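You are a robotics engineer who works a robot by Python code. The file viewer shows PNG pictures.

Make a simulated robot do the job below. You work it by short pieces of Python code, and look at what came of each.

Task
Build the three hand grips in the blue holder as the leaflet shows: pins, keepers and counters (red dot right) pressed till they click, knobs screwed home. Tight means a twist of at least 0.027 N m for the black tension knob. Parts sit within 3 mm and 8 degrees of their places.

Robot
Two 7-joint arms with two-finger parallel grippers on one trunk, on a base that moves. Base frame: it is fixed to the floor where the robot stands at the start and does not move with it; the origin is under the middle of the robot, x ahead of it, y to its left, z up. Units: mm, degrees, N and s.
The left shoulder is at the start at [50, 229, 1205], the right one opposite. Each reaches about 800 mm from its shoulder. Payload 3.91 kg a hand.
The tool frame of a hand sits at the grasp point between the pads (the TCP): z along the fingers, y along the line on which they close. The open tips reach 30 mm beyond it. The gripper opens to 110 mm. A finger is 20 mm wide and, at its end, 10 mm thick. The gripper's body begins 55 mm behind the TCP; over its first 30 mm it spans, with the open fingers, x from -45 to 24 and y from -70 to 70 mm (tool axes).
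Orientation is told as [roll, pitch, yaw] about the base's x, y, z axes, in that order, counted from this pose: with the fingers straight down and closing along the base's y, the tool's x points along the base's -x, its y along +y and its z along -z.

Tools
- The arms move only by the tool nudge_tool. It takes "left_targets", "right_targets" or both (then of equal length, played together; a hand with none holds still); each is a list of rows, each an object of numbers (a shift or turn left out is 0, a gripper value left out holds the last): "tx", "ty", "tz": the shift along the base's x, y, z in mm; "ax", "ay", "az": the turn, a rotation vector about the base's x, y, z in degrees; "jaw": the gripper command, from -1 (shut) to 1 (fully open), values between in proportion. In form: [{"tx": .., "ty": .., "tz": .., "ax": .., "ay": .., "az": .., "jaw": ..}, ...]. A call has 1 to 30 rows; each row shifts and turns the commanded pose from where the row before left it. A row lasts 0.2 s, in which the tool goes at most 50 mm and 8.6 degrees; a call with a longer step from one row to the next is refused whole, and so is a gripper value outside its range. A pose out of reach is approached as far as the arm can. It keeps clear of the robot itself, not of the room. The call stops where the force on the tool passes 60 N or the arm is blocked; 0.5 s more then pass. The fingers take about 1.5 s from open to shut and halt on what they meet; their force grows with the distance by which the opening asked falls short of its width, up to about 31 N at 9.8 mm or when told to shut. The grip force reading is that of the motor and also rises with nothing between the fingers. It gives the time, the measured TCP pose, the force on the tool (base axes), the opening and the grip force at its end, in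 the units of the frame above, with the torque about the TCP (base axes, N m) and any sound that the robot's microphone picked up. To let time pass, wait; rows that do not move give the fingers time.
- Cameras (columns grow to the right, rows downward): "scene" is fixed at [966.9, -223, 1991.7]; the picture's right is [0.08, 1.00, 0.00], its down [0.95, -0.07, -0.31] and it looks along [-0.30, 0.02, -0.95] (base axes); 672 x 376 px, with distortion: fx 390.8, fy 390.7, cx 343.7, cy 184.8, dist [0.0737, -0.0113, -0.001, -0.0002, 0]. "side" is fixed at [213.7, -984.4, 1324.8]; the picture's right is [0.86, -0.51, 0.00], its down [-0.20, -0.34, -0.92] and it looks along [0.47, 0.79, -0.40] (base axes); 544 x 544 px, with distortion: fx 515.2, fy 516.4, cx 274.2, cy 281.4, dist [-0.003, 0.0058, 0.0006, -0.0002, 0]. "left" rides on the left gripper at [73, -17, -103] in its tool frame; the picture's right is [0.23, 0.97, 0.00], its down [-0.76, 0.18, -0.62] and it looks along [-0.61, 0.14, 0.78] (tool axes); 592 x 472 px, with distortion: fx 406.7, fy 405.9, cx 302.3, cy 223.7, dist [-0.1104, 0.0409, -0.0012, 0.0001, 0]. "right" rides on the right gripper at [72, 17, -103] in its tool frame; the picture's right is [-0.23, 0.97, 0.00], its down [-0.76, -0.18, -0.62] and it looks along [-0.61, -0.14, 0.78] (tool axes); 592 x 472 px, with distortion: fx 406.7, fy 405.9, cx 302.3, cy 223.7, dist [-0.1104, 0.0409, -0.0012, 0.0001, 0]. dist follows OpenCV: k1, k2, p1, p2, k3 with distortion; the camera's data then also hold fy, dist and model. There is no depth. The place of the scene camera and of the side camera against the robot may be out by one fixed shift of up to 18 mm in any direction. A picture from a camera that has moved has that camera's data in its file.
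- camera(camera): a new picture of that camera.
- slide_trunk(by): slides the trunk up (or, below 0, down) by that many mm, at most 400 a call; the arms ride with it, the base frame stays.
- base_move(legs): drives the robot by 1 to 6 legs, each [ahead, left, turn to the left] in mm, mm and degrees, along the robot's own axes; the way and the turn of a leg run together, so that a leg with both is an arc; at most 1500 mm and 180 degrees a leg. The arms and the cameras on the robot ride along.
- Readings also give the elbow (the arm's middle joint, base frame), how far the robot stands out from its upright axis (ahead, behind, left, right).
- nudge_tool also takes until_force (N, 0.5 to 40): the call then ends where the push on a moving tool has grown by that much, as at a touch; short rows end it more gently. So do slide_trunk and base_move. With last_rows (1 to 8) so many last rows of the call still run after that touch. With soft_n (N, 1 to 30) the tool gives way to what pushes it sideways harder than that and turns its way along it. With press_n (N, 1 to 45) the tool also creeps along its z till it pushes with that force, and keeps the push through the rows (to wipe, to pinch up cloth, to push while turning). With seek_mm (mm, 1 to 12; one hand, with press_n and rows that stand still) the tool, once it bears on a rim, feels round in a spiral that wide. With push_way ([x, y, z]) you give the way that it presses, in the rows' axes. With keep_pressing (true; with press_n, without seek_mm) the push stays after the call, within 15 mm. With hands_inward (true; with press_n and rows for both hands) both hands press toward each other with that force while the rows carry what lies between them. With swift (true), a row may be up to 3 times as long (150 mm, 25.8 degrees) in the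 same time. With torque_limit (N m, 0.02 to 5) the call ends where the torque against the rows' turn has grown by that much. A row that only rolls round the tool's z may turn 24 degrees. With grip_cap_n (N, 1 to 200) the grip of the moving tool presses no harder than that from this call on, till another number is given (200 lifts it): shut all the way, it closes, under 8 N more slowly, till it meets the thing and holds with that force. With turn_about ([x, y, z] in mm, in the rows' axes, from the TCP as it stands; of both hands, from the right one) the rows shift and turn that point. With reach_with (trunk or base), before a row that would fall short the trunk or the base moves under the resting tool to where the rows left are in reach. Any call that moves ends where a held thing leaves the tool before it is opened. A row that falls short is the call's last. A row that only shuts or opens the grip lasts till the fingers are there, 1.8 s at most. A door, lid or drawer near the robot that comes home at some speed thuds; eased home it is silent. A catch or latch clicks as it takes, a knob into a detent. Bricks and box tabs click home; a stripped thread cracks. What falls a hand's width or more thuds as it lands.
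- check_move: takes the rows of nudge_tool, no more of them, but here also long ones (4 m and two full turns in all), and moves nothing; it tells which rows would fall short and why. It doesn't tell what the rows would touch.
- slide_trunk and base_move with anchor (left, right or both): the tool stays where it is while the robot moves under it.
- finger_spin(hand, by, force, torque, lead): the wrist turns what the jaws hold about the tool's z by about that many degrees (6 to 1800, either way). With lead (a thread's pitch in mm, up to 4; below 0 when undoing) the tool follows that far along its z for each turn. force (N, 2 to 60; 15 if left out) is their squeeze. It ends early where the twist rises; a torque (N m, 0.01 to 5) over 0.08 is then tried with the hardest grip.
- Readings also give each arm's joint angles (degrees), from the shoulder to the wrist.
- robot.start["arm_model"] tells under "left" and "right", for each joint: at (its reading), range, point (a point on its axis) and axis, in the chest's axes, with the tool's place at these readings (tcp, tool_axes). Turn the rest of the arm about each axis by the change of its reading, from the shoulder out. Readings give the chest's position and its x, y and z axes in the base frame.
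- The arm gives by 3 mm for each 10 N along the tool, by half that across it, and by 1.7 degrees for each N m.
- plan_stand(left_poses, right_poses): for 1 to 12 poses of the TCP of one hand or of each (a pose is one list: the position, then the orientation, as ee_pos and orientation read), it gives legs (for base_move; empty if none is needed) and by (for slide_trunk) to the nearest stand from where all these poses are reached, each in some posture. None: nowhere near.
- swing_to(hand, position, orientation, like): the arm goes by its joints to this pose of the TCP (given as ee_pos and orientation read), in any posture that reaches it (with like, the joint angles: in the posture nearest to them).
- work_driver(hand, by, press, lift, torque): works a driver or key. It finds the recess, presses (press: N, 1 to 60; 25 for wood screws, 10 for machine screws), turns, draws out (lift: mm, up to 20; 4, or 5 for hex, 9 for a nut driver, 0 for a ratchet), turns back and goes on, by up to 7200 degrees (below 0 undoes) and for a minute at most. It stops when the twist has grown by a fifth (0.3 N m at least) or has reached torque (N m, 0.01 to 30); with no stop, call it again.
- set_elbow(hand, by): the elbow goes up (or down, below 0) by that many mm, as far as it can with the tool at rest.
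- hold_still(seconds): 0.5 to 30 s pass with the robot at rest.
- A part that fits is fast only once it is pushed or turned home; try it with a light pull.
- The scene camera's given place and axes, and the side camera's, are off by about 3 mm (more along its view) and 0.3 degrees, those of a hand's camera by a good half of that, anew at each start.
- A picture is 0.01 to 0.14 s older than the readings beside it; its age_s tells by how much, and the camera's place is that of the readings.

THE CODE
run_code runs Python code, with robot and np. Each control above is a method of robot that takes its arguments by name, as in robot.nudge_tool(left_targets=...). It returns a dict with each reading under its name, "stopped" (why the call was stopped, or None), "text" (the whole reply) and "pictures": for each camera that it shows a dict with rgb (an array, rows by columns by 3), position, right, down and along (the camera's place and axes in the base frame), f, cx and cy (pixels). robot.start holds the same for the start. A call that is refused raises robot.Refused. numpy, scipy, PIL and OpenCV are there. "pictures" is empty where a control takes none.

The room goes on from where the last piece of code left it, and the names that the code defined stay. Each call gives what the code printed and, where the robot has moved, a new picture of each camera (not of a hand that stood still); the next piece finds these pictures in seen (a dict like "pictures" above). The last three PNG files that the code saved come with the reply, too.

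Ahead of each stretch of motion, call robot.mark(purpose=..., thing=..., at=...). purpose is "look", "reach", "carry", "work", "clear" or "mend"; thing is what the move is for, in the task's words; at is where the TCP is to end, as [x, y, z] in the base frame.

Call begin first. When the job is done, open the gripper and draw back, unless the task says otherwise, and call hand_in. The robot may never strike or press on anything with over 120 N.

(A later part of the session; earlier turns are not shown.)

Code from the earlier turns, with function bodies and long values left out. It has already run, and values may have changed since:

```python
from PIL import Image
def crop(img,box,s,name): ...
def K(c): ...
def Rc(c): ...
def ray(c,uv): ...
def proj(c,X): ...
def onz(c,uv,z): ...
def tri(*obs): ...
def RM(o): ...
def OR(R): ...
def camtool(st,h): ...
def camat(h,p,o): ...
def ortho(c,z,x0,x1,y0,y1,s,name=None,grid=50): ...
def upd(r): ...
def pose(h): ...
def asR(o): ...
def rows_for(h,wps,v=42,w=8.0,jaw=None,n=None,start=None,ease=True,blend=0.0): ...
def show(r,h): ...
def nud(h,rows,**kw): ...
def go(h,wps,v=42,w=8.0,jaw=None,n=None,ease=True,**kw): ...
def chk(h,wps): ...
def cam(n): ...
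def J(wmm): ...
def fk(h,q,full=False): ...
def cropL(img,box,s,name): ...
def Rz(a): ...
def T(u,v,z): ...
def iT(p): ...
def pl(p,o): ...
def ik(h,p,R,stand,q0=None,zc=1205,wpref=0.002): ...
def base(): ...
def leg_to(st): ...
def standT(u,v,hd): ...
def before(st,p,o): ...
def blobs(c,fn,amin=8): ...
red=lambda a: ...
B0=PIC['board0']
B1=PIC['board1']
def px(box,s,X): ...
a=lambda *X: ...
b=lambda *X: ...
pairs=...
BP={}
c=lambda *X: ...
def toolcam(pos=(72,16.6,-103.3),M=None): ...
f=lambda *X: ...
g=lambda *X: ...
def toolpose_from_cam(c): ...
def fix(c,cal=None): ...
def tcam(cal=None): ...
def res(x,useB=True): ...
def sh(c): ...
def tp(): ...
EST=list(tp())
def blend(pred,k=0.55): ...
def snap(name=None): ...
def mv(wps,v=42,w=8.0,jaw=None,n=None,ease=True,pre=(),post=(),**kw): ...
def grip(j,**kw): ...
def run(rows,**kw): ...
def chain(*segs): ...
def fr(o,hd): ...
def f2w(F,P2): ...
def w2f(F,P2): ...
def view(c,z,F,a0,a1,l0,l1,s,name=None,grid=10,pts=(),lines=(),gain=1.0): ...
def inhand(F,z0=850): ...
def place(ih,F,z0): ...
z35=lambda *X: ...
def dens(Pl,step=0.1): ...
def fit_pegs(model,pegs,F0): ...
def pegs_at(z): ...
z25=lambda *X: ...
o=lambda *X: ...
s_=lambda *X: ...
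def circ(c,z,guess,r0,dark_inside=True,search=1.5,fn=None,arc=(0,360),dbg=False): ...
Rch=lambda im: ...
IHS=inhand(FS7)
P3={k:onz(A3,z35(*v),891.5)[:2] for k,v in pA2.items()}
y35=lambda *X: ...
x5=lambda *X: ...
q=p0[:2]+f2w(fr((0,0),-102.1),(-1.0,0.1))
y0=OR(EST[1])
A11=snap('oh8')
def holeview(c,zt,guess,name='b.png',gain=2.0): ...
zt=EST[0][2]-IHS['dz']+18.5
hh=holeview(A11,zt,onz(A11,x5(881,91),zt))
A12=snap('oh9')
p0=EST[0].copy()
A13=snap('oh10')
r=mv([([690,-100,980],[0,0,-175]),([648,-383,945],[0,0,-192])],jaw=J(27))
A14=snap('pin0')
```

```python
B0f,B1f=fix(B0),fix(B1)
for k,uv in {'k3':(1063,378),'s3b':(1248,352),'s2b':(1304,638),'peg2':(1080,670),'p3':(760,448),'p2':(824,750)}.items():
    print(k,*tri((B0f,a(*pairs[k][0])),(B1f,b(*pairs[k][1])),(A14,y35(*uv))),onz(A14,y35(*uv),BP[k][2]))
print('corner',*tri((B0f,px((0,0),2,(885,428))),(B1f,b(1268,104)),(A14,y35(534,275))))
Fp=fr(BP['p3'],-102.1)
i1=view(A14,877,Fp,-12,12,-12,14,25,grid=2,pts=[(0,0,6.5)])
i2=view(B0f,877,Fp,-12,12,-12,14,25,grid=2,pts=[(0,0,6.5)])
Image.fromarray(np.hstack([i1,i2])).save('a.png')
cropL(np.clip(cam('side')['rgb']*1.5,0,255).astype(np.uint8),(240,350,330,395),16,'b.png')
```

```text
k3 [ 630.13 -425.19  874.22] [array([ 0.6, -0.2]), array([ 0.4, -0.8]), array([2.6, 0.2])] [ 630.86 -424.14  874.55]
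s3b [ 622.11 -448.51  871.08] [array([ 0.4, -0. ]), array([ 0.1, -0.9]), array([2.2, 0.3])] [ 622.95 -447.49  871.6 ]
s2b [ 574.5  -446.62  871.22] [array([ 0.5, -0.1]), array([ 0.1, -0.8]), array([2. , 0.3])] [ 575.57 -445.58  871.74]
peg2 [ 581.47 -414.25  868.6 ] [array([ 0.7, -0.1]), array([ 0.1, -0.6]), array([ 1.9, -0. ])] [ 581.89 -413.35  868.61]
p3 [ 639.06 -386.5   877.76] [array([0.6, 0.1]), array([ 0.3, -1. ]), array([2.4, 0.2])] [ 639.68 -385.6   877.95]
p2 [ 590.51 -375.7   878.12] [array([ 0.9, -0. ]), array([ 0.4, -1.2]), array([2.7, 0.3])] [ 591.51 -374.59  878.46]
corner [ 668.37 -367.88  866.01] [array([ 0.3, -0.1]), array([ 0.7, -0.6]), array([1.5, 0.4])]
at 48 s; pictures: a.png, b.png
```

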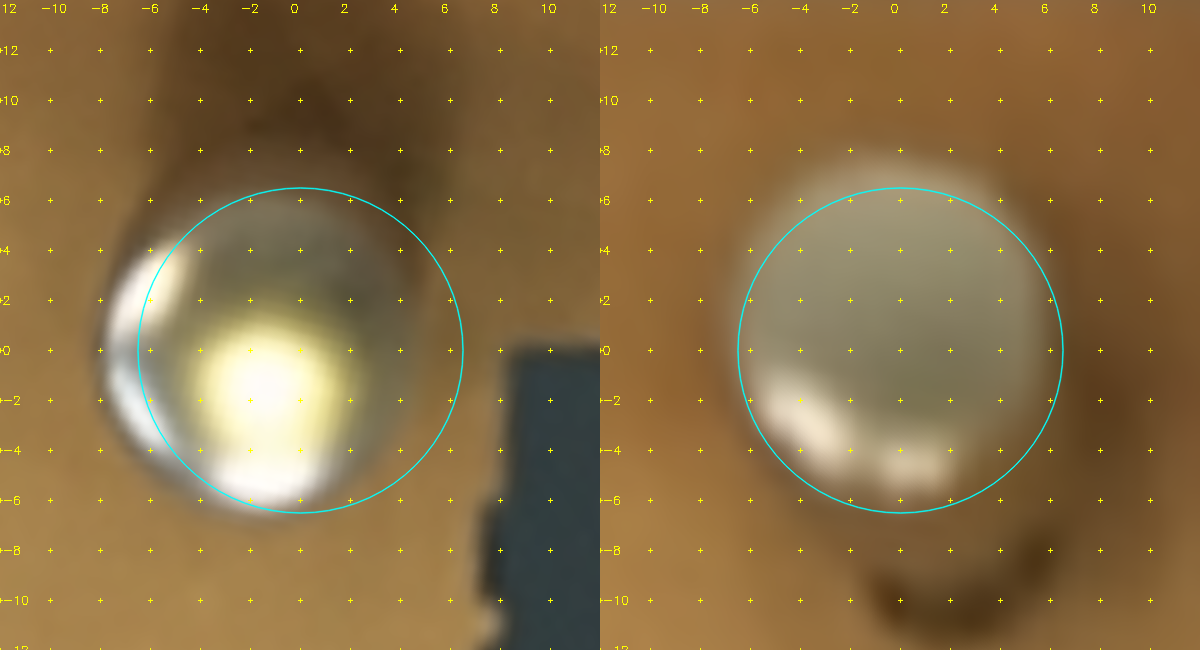

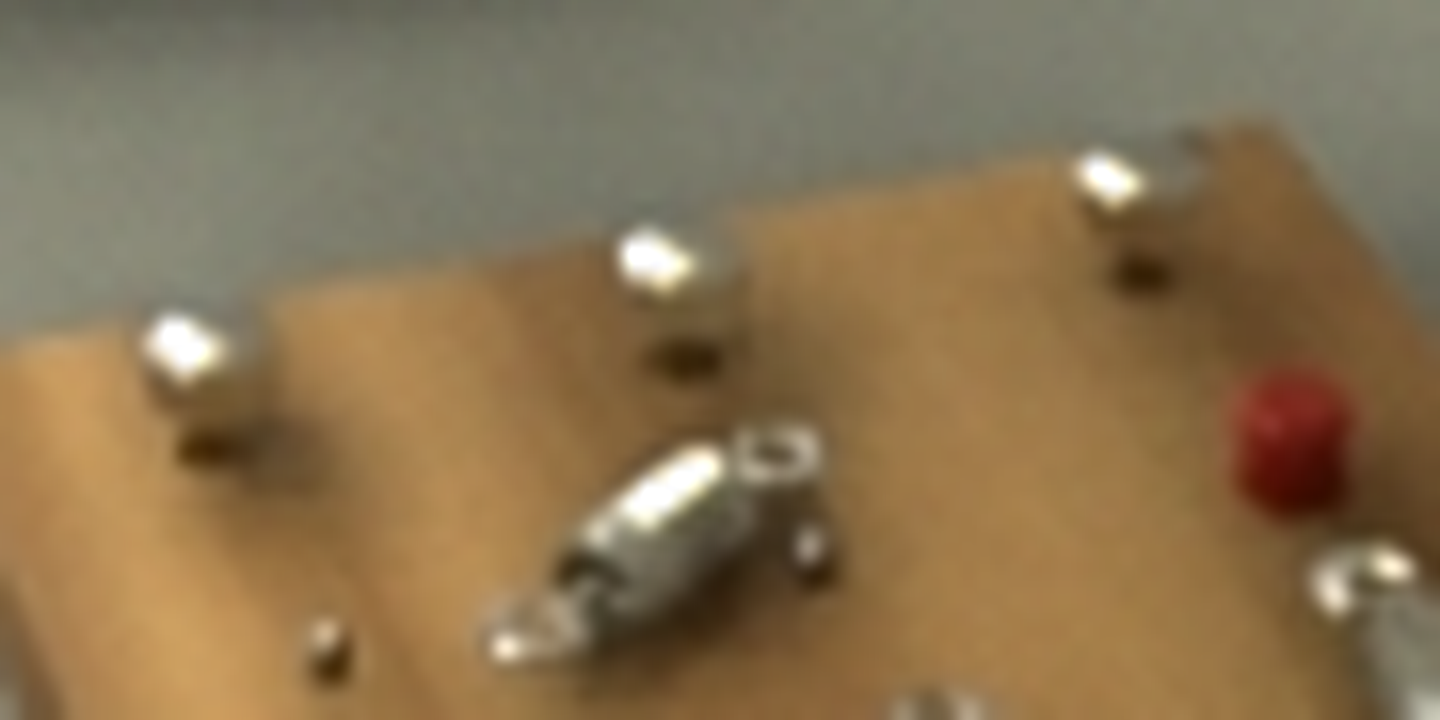

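```python
q=f2w(Fp,(-1.3,0.0))
r=mv([([q[0],q[1],922],[0,0,168]),([q[0],q[1],903.5],[0,0,168])],v=20)
A15=snap('pin1')
def toolF():
    """frame at the TCP: first axis = tool y (picture right), second axis = tool x (toward the camera)"""
    return fr(EST[0],OR(EST[1])[2]+90)
view(A15,877.3,toolF(),-25,25,-20,25,20,'a.png',grid=5,pts=[(0,0,6.5)]);
```

```text
right t 49.2 pos [638.8, -384.3, 903.7] ori [0.2, 0.0, 168.0] F [0.1, -0.4, 0.4] M [0.01, 0.02, 0.02] w 27.1 gf 0.1 stop None
    right joints allow a turn about the tool's z of: [150.0, -190.0]
    est [ 638.78 -385.26  903.67] [  0.09  -0.01 168.02] err [-0.18  0.45  0.17] q [62.7, 118.4, -97.4, 117.3, -93.2, 56.1, 23.5]
at 49 s; pictures: scene, right, side, a.png
```

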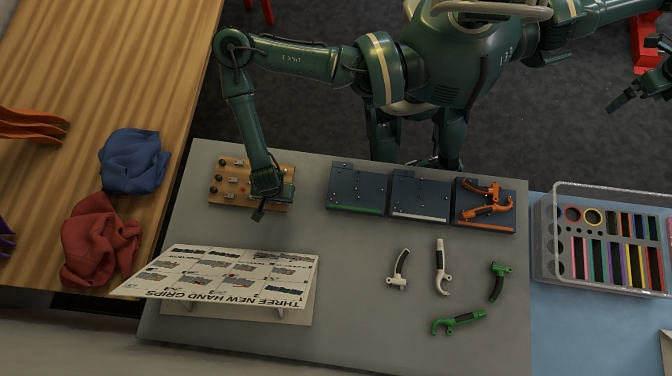

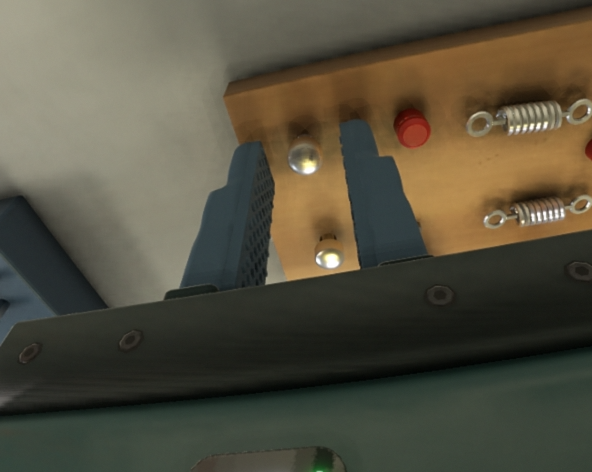

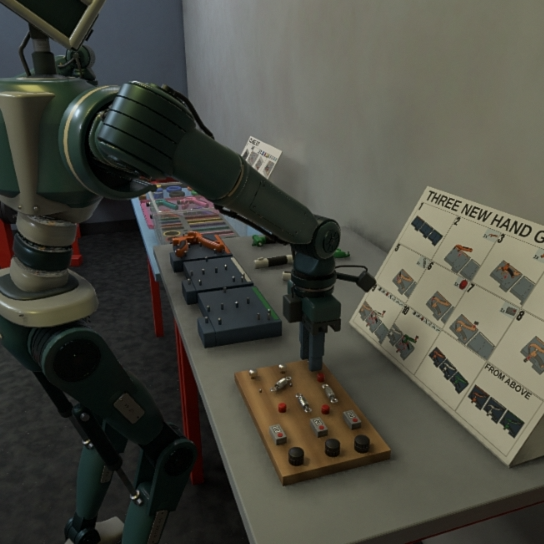

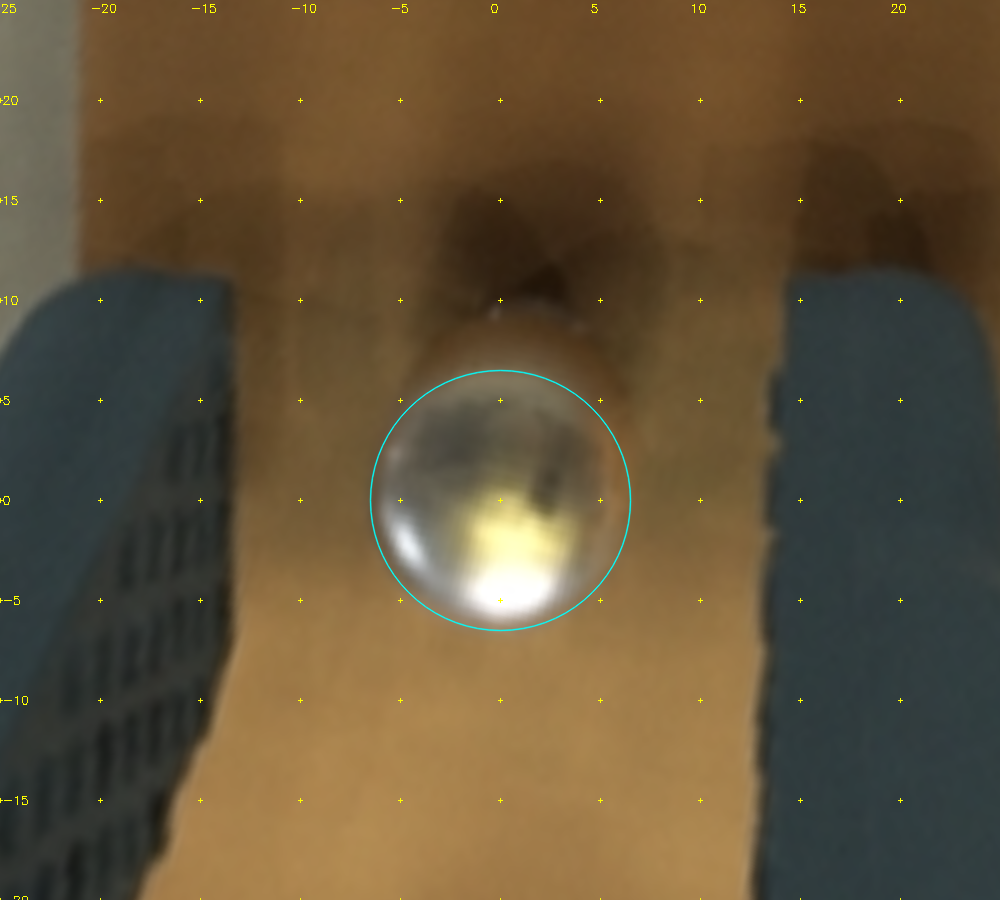

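```python
r=grip(-1)
A16=snap('pin2');ZG=EST[0][2]
robot.mark(purpose='carry',thing='pin',at=[687,248,926])
p0=EST[0].copy()
r=mv([([p0[0],p0[1],945],None)],v=14)
A17=snap('pin3')
i1=np.array(cropL(A16['rgb'],(260,100,350,200),9,'a.png'));i2=np.array(cropL(A17['rgb'],(260,100,350,200),9,'a.png'))
Image.fromarray(np.hstack([i1,i2])).save('a.png')
cropL(np.clip(cam('side')['rgb']*1.5,0,255).astype(np.uint8),(290,325,350,385),16,'b.png')
```

```text
right t 49.9 pos [638.8, -384.6, 903.6] ori [-0.3, 0.0, 168.0] F [0.6, -0.1, 0.7] M [0.01, -0.02, -0.03] w 11.1 gf 31.2 stop None
    right joints allow a turn about the tool's z of: [150.0, -190.0]
right t 51.2 pos [637.6, -385.4, 944.6] ori [-0.3, 0.0, 168.0] F [-0.5, 0.0, 0.7] M [-0.01, -0.02, 0.01] w 11.1 gf 30.9 stop None
    right joints allow a turn about the tool's z of: [150.0, -190.0]
    est [ 638.24 -385.27  944.55] [ -0.24  -0.06 168.03] err [-0.73  0.03 -0.45] q [62.8, 122.6, -90.7, 119.5, -88.5, 62.2, 20.7]
at 51 s; pictures: scene, right, side, a.png, b.png
```

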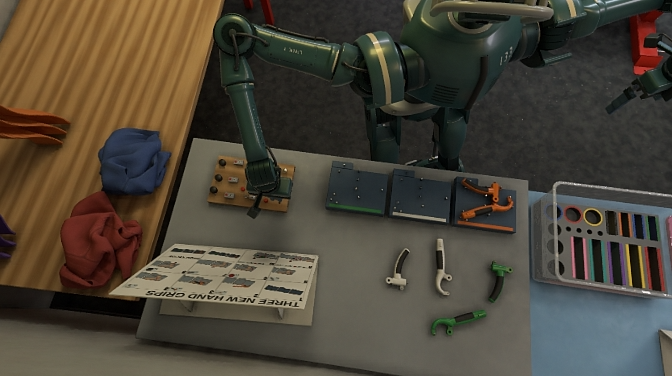

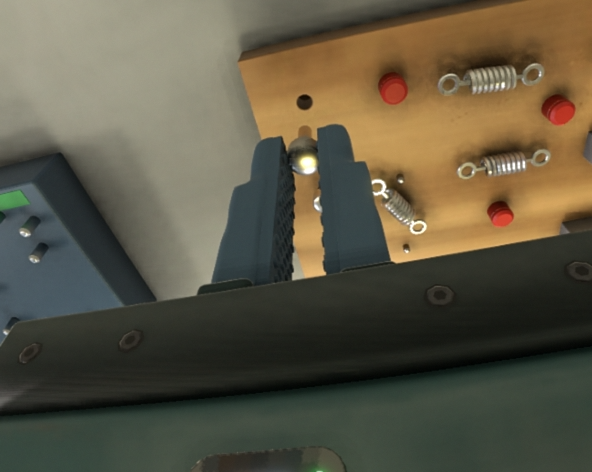

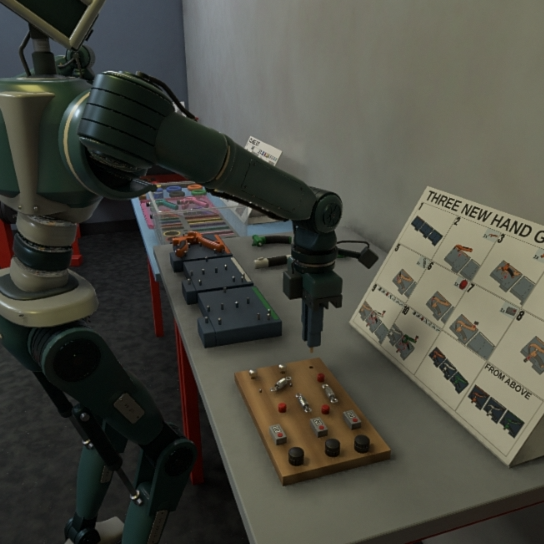

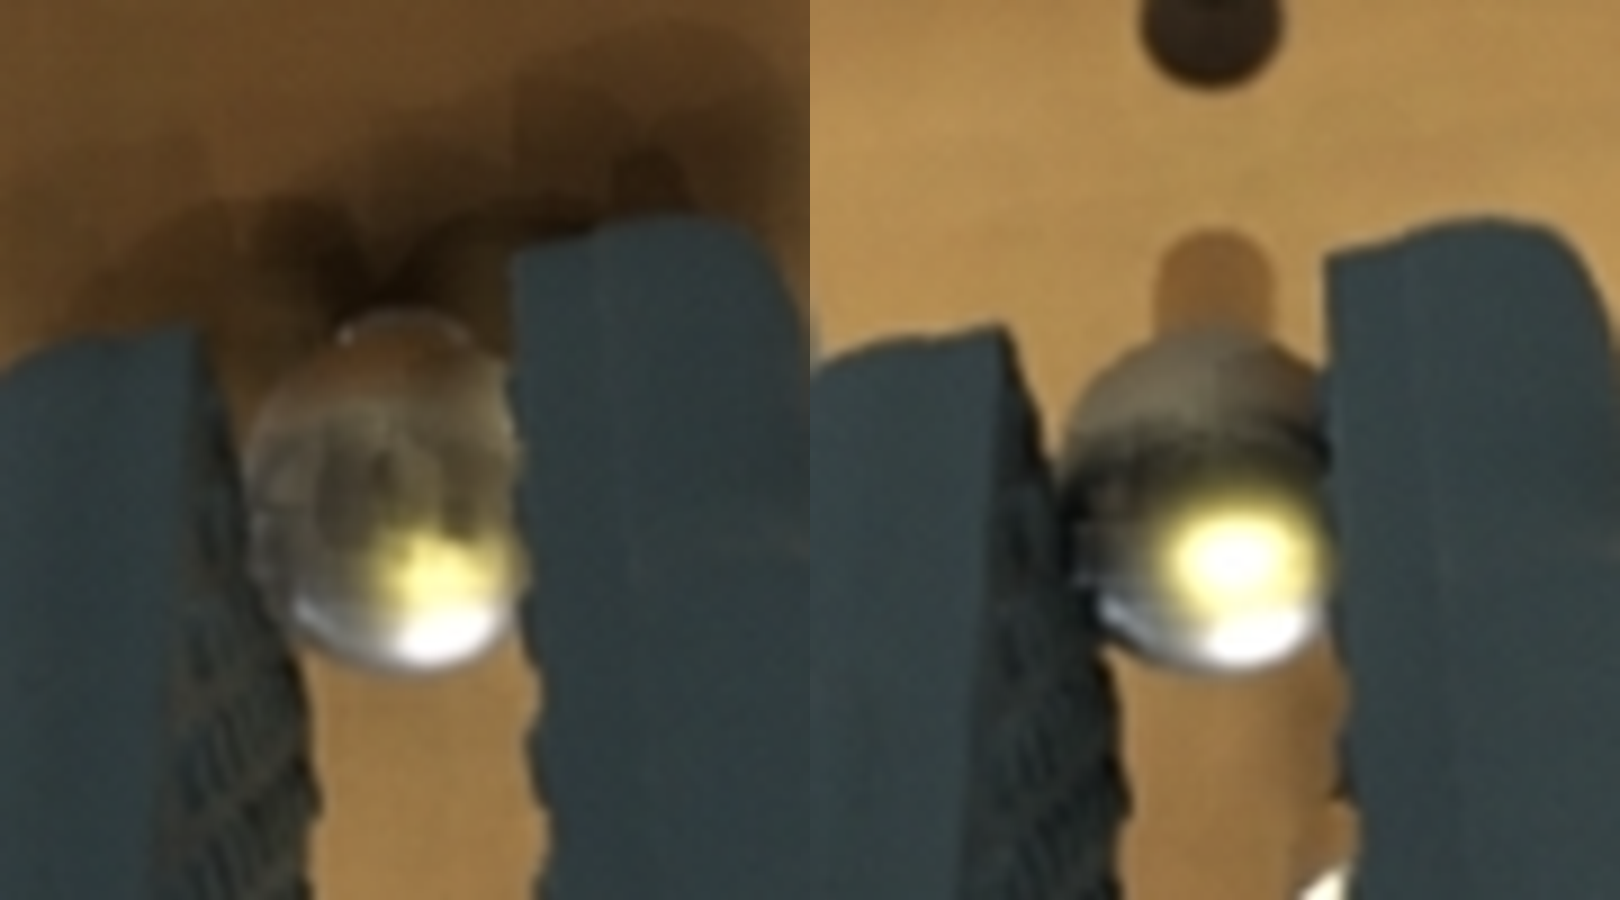

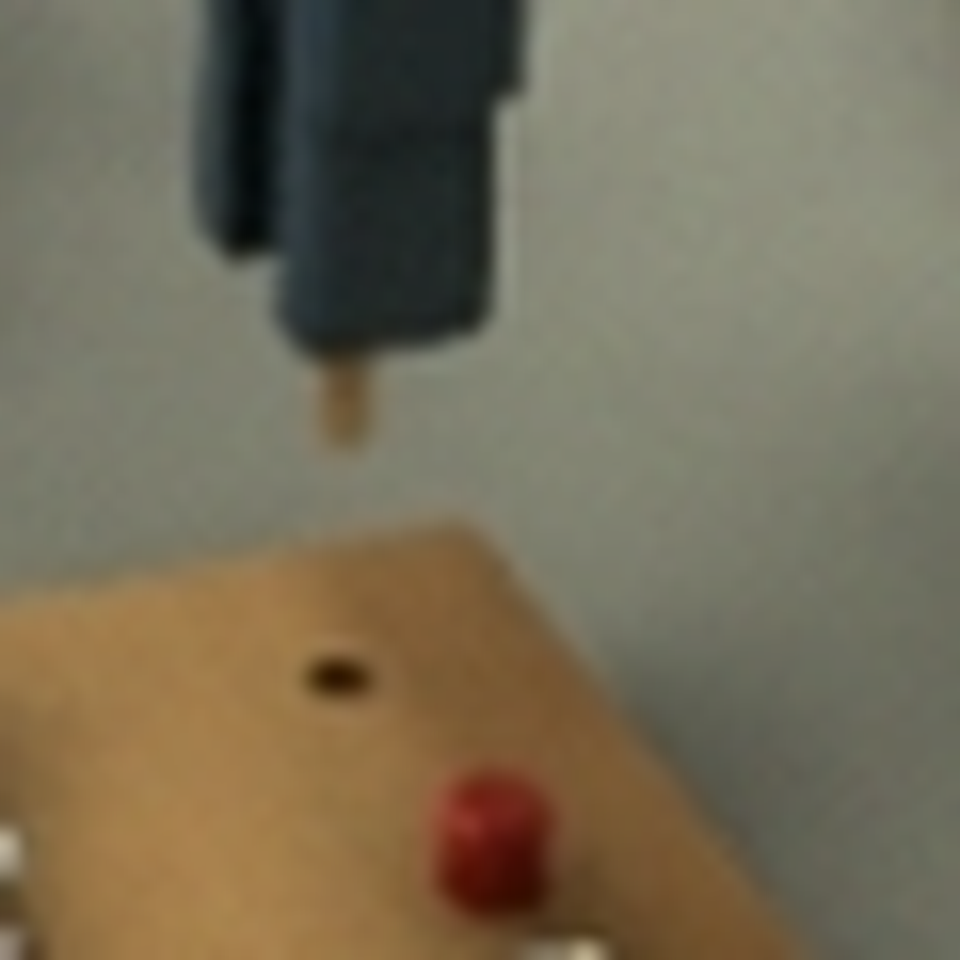

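```python
TF=toolF()
hb=circ(A17,865.5,onz(A17,(304.4,102),865.5),3.5,fn=Rch);print('board hole',w2f(TF,hb[0]),hb[1:])
for dz in(49,51):
    z=EST[0][2]-dz;tipc=circ(A17,z,EST[0][:2],2.8,fn=Rch,arc=(TF[2]+10,TF[2]+170));print(dz,w2f(TF,tipc[0]),tipc[1:])
z=EST[0][2]-26.4
view(A17,z,TF,-12,12,-12,18,25,'b.png',grid=2,pts=[(0,0,6.2)])
print(circ(A13,900,(687.5,247.5),3.25,fn=Rch))
r=mv([([660,-200,975],[0,0,168]),([690,150,975],[0,0,168]),([697,246,968],[0,0,168])])
A18=snap('pin4')
cropL(A18['rgb'],(200,30,400,200),7,'a.png')
```

```text
board hole [-0.25  0.73] (np.float64(3.7052528832430496), 0.04979770041680065)
49 [-0.15  0.4 ] (np.float64(2.6131868741757476), 0.04305052580755664)
51 [-0.36 -0.55] (np.float64(2.6521045091659037), 0.04268756535285778)
(array([687.59, 248.07]), np.float64(3.22132024163254), 0.07378969743125441)
right t 55.1 pos [698.0, 246.2, 969.1] ori [0.0, 0.2, 168.0] F [0.0, 0.4, 0.0] M [-0.06, 0.05, 0.0] w 11.1 gf 30.8 stop None
    right joints allow a turn about the tool's z of: [60.0, -280.0]
    est [697.68 245.84 968.28] [ -0.04   0.11 168.02] err [ 0.68 -0.16  0.28] q [73.4, 3.8, -81.4, 95.0, -106.3, 98.6, 113.1]
at 55 s; pictures: scene, right, side, b.png, a.png
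```

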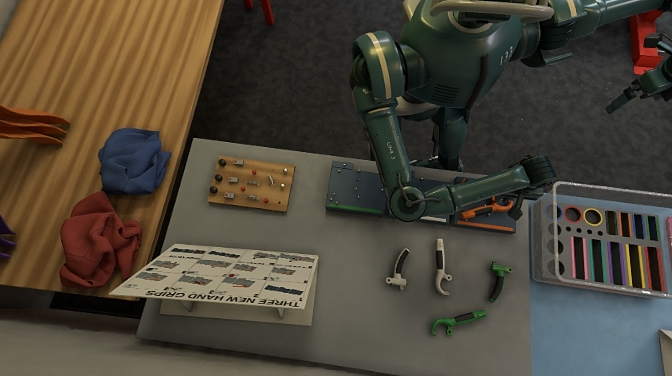

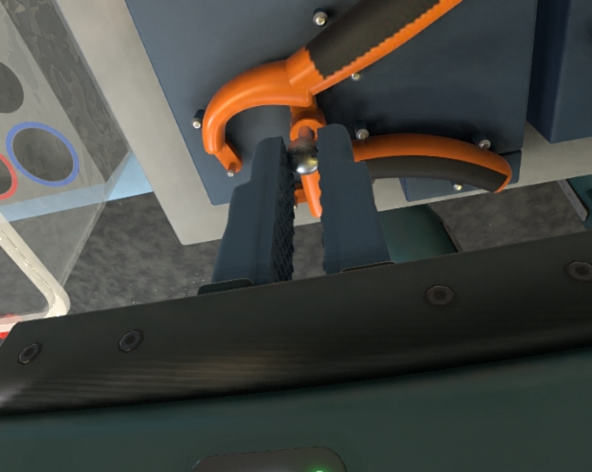

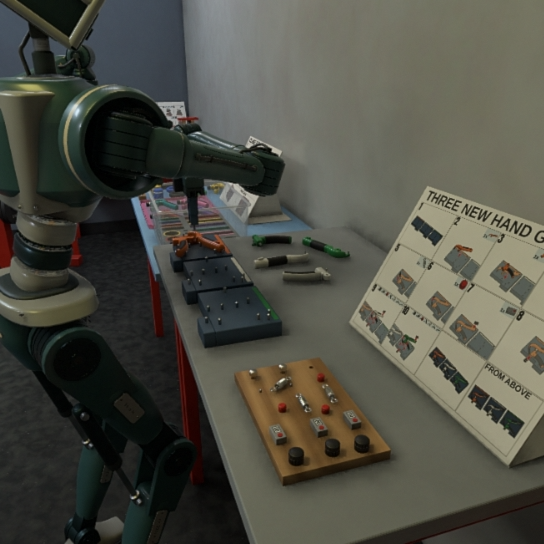

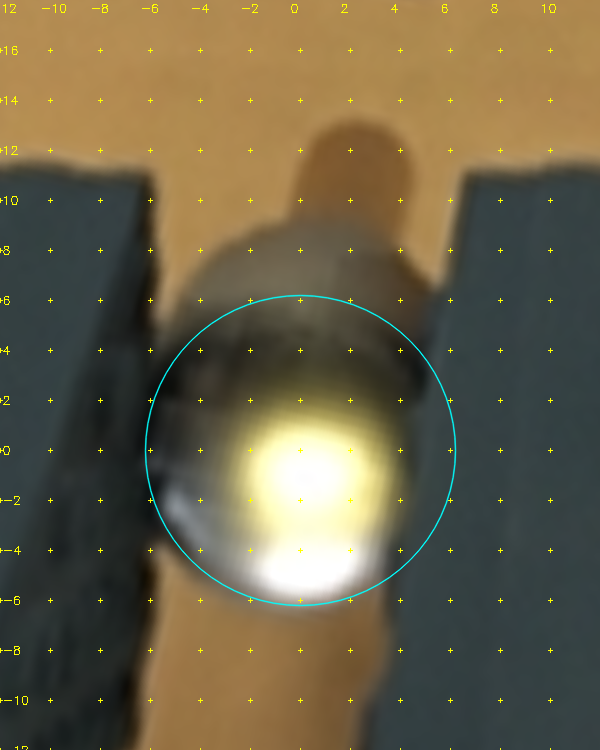

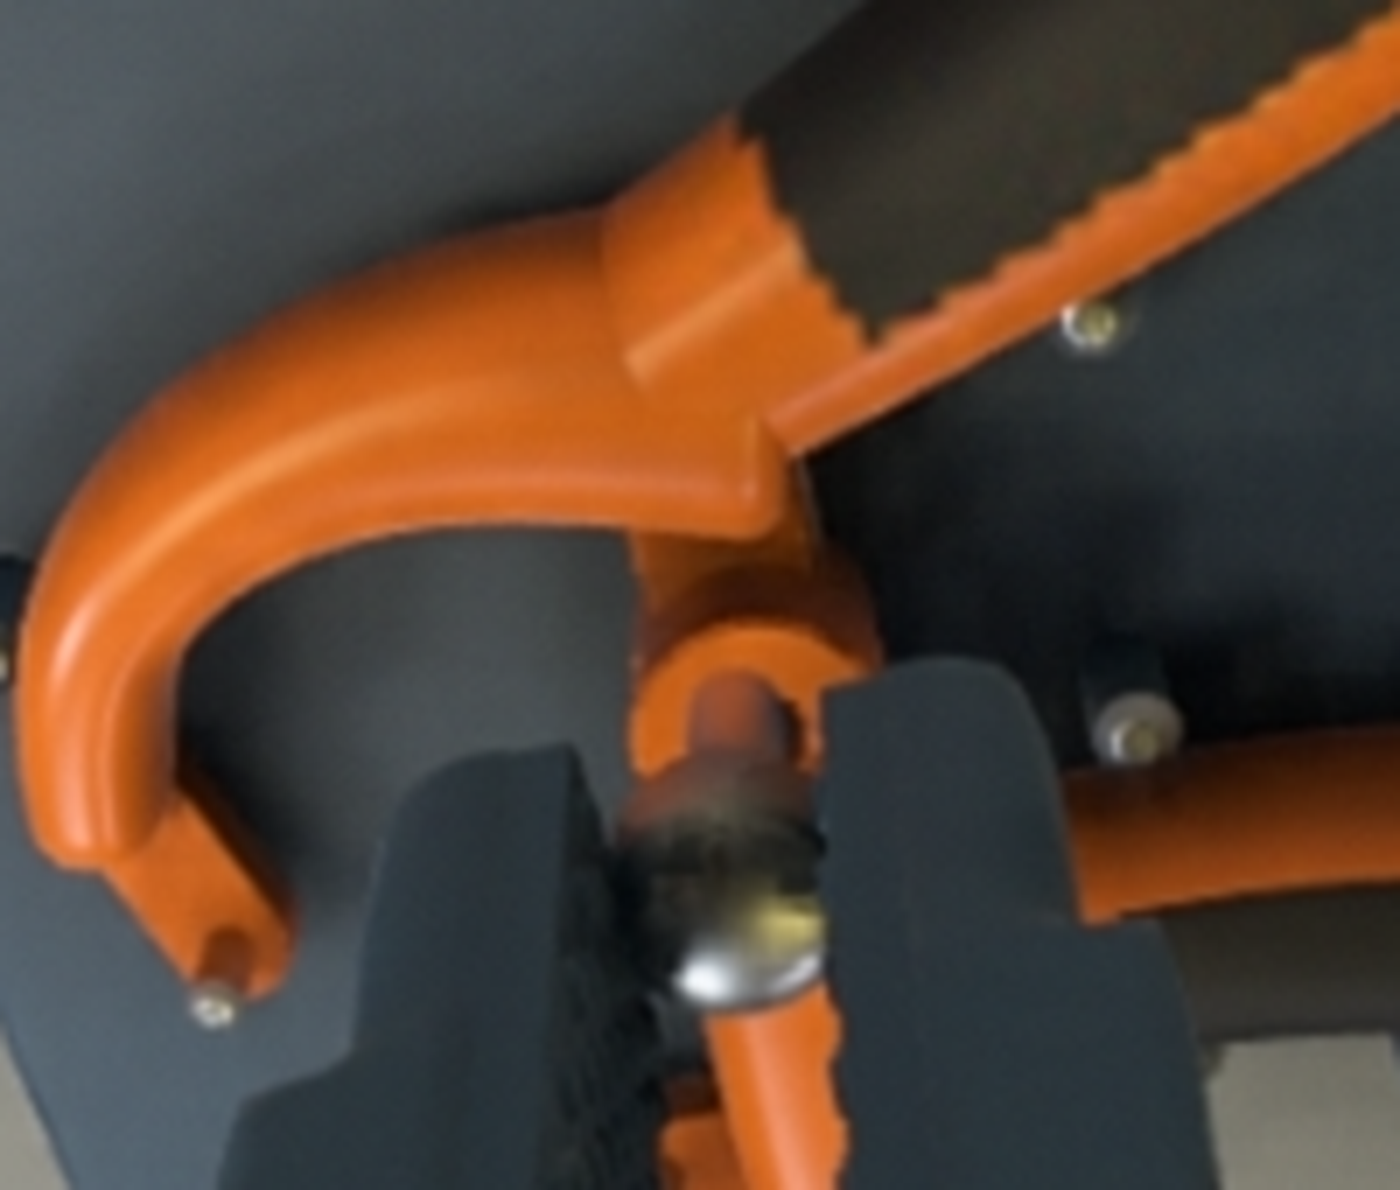

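```python
TF=toolF()
lg=circ(A18,900,(687.6,248),8.3,fn=Rch,dark_inside=False,arc=(TF[2]+55,TF[2]+180));print(lg)
def peg_tri_print(c,d): 
    for k,v in d.items(): print(k,onz(c,v,891.5)[:2]-P3[k])
peg_tri_print(A18,{'snF':px((200,30),7,(1138,735))})
PINOFF=np.array([-0.15,0.35])
def over(pt,off,yaw):
    return np.array(pt[:2])-f2w(fr((0,0),yaw+90),off)
q=over((lg[0]+np.array([687.6,248]))/2,PINOFF,168)
r=mv([([q[0],q[1],962],[0,0,168])],v=8)
A19=snap('pin5');TF=toolF()
hl=circ(A19,900,EST[0][:2],3.2,fn=Rch,arc=(TF[2]+0,TF[2]+180));lg=circ(A19,900,EST[0][:2],8.3,fn=Rch,dark_inside=False,arc=(TF[2]+30,TF[2]+180))
print(w2f(TF,hl[0]),hl,w2f(TF,lg[0]),lg)
view(A19,900,TF,-14,14,-12,14,30,'a.png',grid=2,pts=[list(PINOFF)+[2.7],list(PINOFF)+[8.3]]);
```

```text
(array([687.65, 249.41]), np.float64(7.900257257975928), 0.0774362138503033)
snF [-2.28  0.55]
right t 56.1 pos [687.7, 249.0, 960.5] ori [0.0, 0.2, 168.1] F [0.2, 0.0, 0.2] M [0.02, -0.01, -0.02] w 11.1 gf 30.8 stop None
    right joints allow a turn about the tool's z of: [60.0, -280.0]
    est [687.67 248.65 961.44] [ -0.02   0.09 168.04] err [ 0.42  0.01 -0.56] q [72.6, 3.0, -82.2, 95.6, -107.0, 98.2, 114.5]
[ 0.29 -0.57] (array([687.05, 248.48]), np.float64(3.3739445976442317), 0.07615960001310462) [ 0.02 -0.  ] (array([687.66, 248.63]), np.float64(8.051473665957822), 0.08125499122280289)
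at 56 s; pictures: scene, right, side, a.png
```

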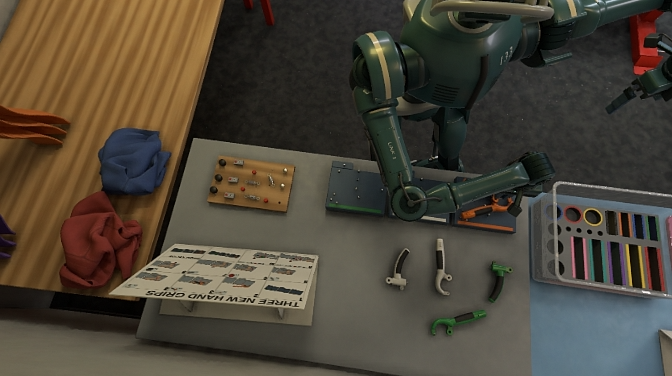

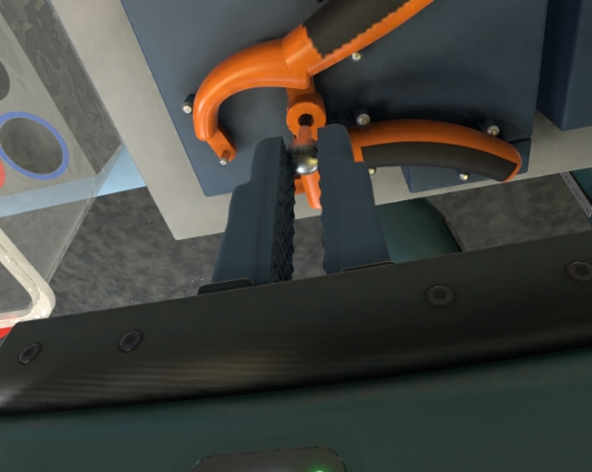

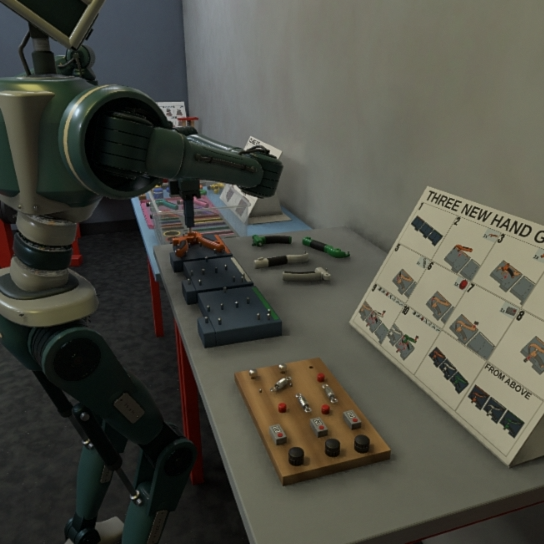

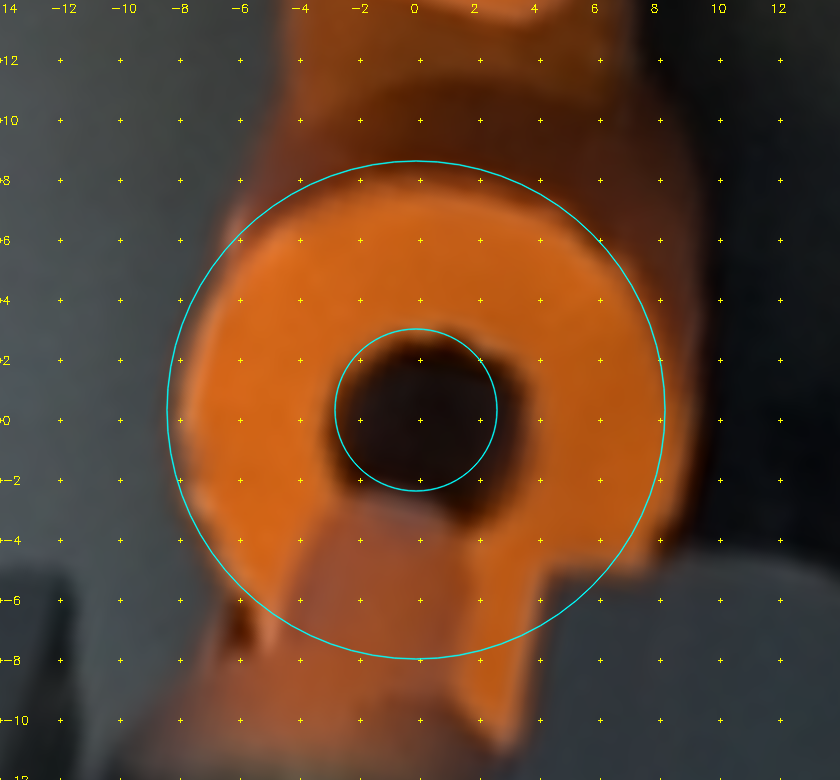

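```python
q=f2w(TF,(0.3,-0.8))
robot.mark(purpose='work',thing='pin',at=[float(q[0]),float(q[1]),931])
r=run(chain(([([q[0],q[1],954],[0,0,168])],dict(n=1)),([([q[0],q[1],929],None)],dict(n=8,ease=False))),until_force=5)
A20=snap('pin6')
cropL(A20['rgb'],(200,30,400,230),6,'a.png')
```

```text
right t 58.3 pos [686.3, 249.6, 937.2] ori [0.2, -0.1, 168.0] F [0.8, 0.5, -1.0] M [0.0, 0.01, 0.01] w 11.1 gf 30.6 stop stopped in row 8 (right hand): the force on the tool changed by as much as was asked; the commanded pose now lies on the row's line, as far along as the tool got
    right joints allow a turn about the tool's z of: [70.0, -290.0] | stopped in row 8 (right hand): the force on the tool changed by as much as was asked; the commanded pose now lies on the row's line, as far along as the tool got
    est [686.49 249.53 937.71] [  0.2   -0.2  168.05] err [-0.34  1.01  8.71] q [70.6, 3.0, -84.2, 94.4, -108.9, 96.0, 113.9]
at 58 s; pictures: scene, right, side, a.png
```

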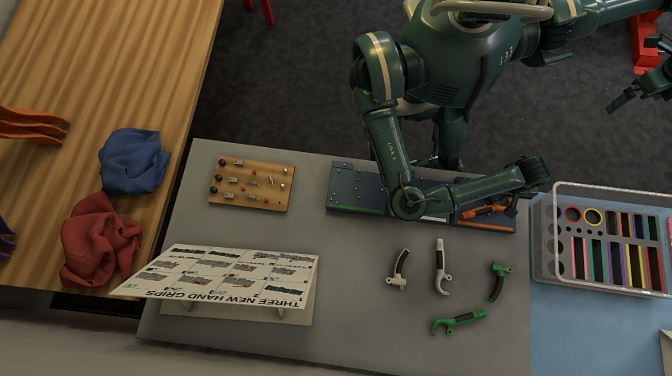

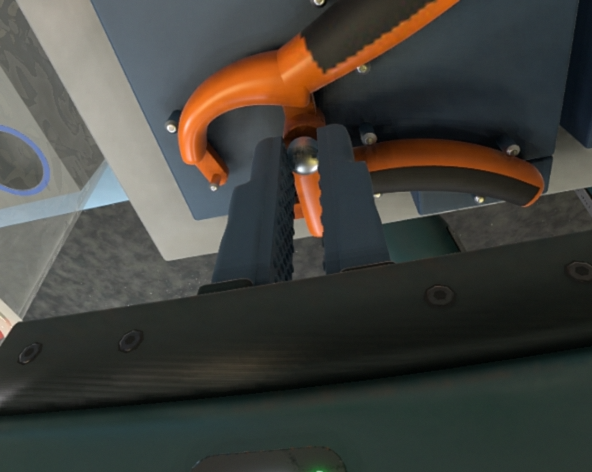

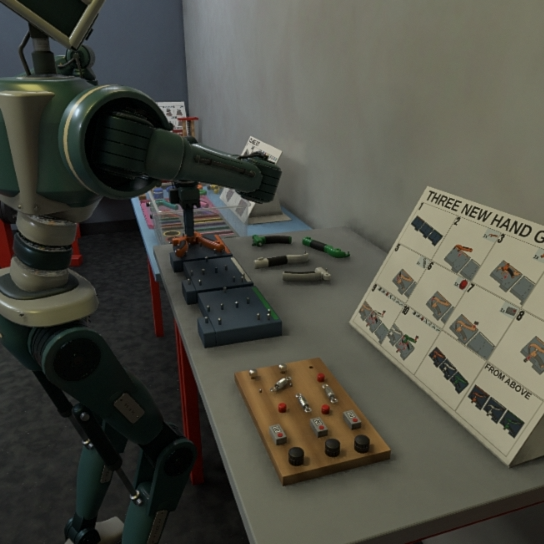

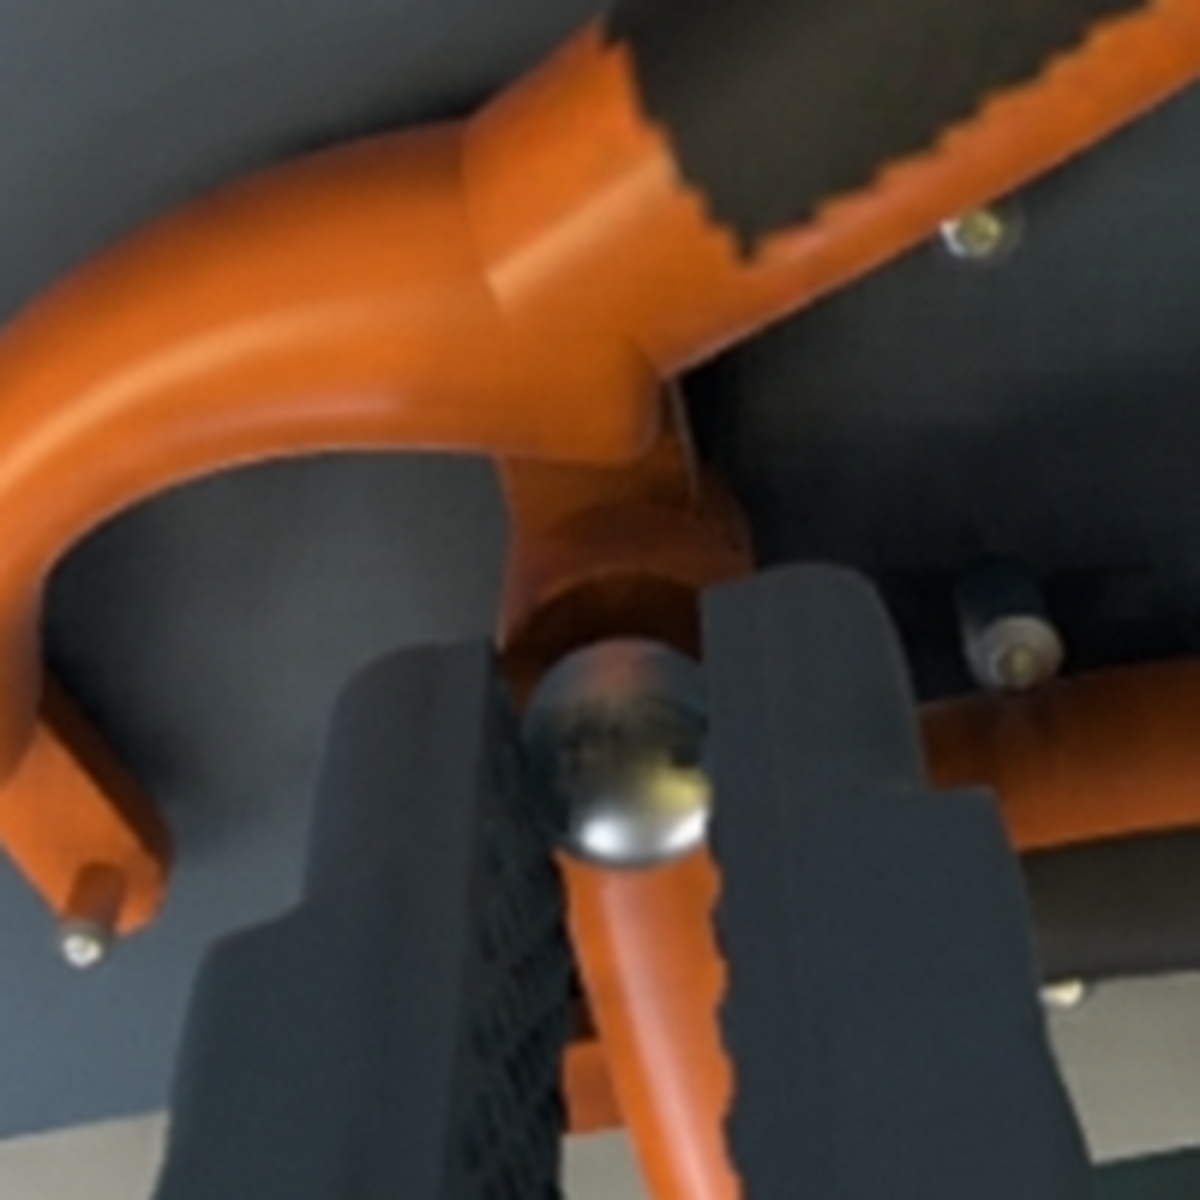

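```python
r=run([{'tz':-1.5}]*9,until_force=22)
print(r['text'])
A21=snap('pin7')
cropL(A21['rgb'],(200,30,400,230),6,'a.png')
```

```text
right t 60.3 pos [686.4, 248.6, 931.9] ori [0.0, 0.1, 167.8] F [1.5, -3.0, 16.0] M [-0.06, -0.05, 0.01] w 11.1 gf 31.0 stop None
    right joints allow a turn about the tool's z of: [70.0, -290.0] | heard: snap
    est [686.76 249.11 931.84] [ -0.1    0.04 167.84] err [ 0.28 -0.42  7.63] q [70.0, 3.1, -84.8, 94.2, -109.8, 95.3, 113.8]
time_s: 60.3
left_ee_pos: [527.2, 528.4, 1149.7]
left_orientation: [0.0, -0.2, 12.5]
left_wrist_force: [0.4, -0.1, 0.1]
left_moment: [0.04, -0.04, -0.02]
left_grip_width: 110.2
left_grip_force: 0.1
left_joint angles: [114.5, 93.2, -83.5, 129.0, -70.3, 114.4, -139.8]
left_elbow: [278.5, 638.5, 1208.7]
right_ee_pos: [686.4, 248.6, 931.9]
right_orientation: [0.0, 0.1, 167.8]
right_wrist_force: [1.5, -3.0, 16.0]
right_moment: [-0.06, -0.05, 0.01]
right_grip_width: 11.1
right_grip_force: 31.0
right_joint angles: [70.0, 3.1, -84.8, 94.2, -109.8, 95.3, 113.8]
right_elbow: [728.0, -46.4, 1099.7]
right joints allow a turn about the tool's z of: [70.0, -290.0]
trunk travel left (down, up): [-425.0, 78.0]
robot x, y, heading: [346.7, 96.8, 12.7]
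stands out: [450.0, 295.0, 601.0, 295.0]
chest position: [345.4, 98.4, 1205.5]
chest axes: [[0.9766, 0.2149, 0.001], [-0.2149, 0.9766, 0.0005], [-0.0008, -0.0007, 1.0]]
heard: snap
at 60 s; pictures: scene, right, side, a.png
```

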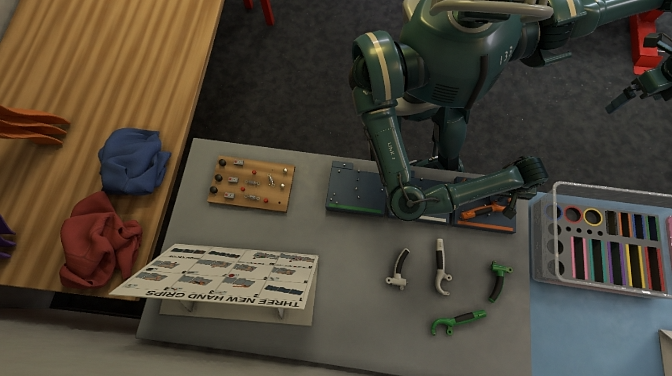

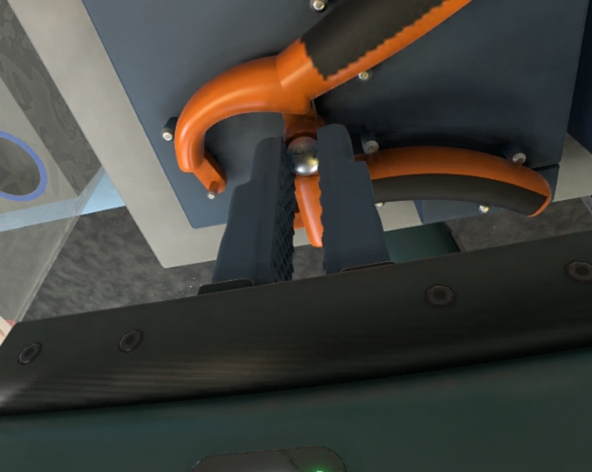

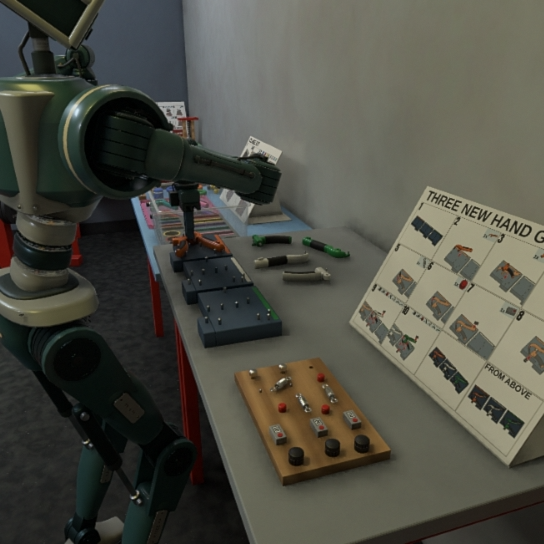

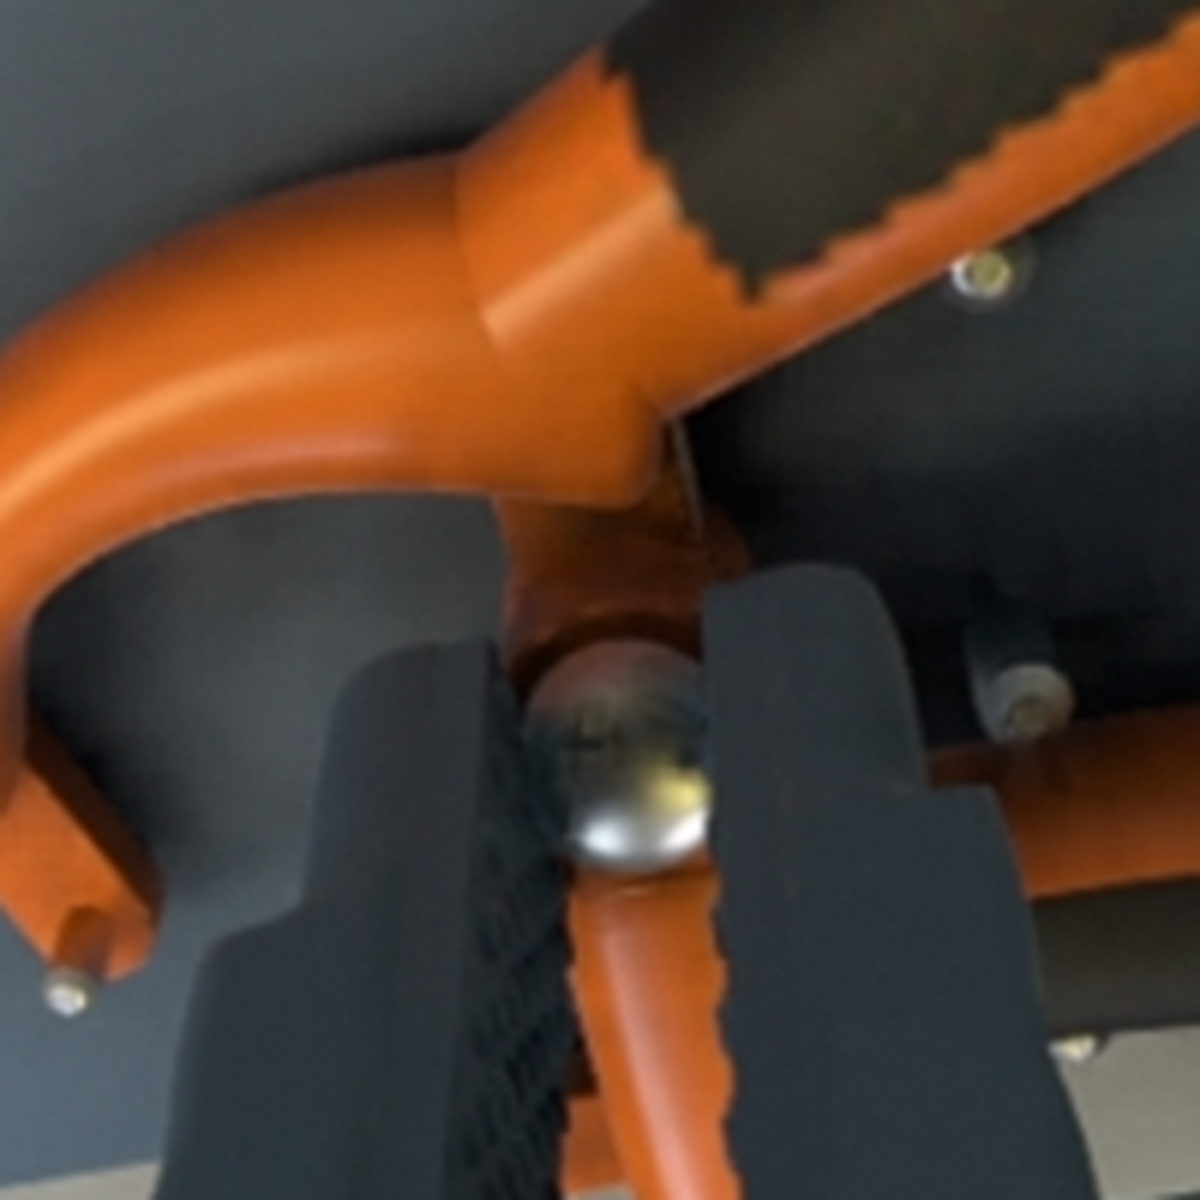

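```python
robot.mark(purpose='clear',thing='pin',at=[690,248,975])
r=run([{'tz':3.5},{'tz':3.3},{'jaw':J(26)}])
EST[:]=list(tp())
p0=EST[0].copy()
r=mv([([p0[0],p0[1],975],[0,0,168])],v=25)
A22=snap('pin8')
cropL(A22['rgb'],(150,20,400,220),6,'a.png')
cropL(A13['rgb'],(140,50,240,170),10,'b.png')
```

```text
right t 61.2 pos [684.8, 250.2, 931.5] ori [0.0, 0.1, 167.8] F [-0.2, -0.2, 0.0] M [0.01, 0.0, 0.03] w 26.3 gf 0.1 stop None
    right joints allow a turn about the tool's z of: [70.0, -290.0]
    est [685.03 249.37 931.43] [  0.01   0.07 167.91] err [-1.73  0.26 -7.22] q [70.0, 3.1, -84.9, 94.5, -109.8, 95.3, 114.1]
right t 62.3 pos [686.0, 249.0, 974.5] ori [0.1, 0.1, 167.8] F [0.4, -0.2, 0.3] M [0.04, 0.01, 0.01] w 26.3 gf 0.0 stop None
    right joints allow a turn about the tool's z of: [60.0, -290.0]
    est [685.08 249.13 974.86] [  0.04   0.   167.94] err [ 0.05 -0.24 -0.14] q [73.7, 2.6, -81.2, 96.1, -105.7, 99.5, 115.4]
at 62 s; pictures: scene, right, side, a.png, b.png
```

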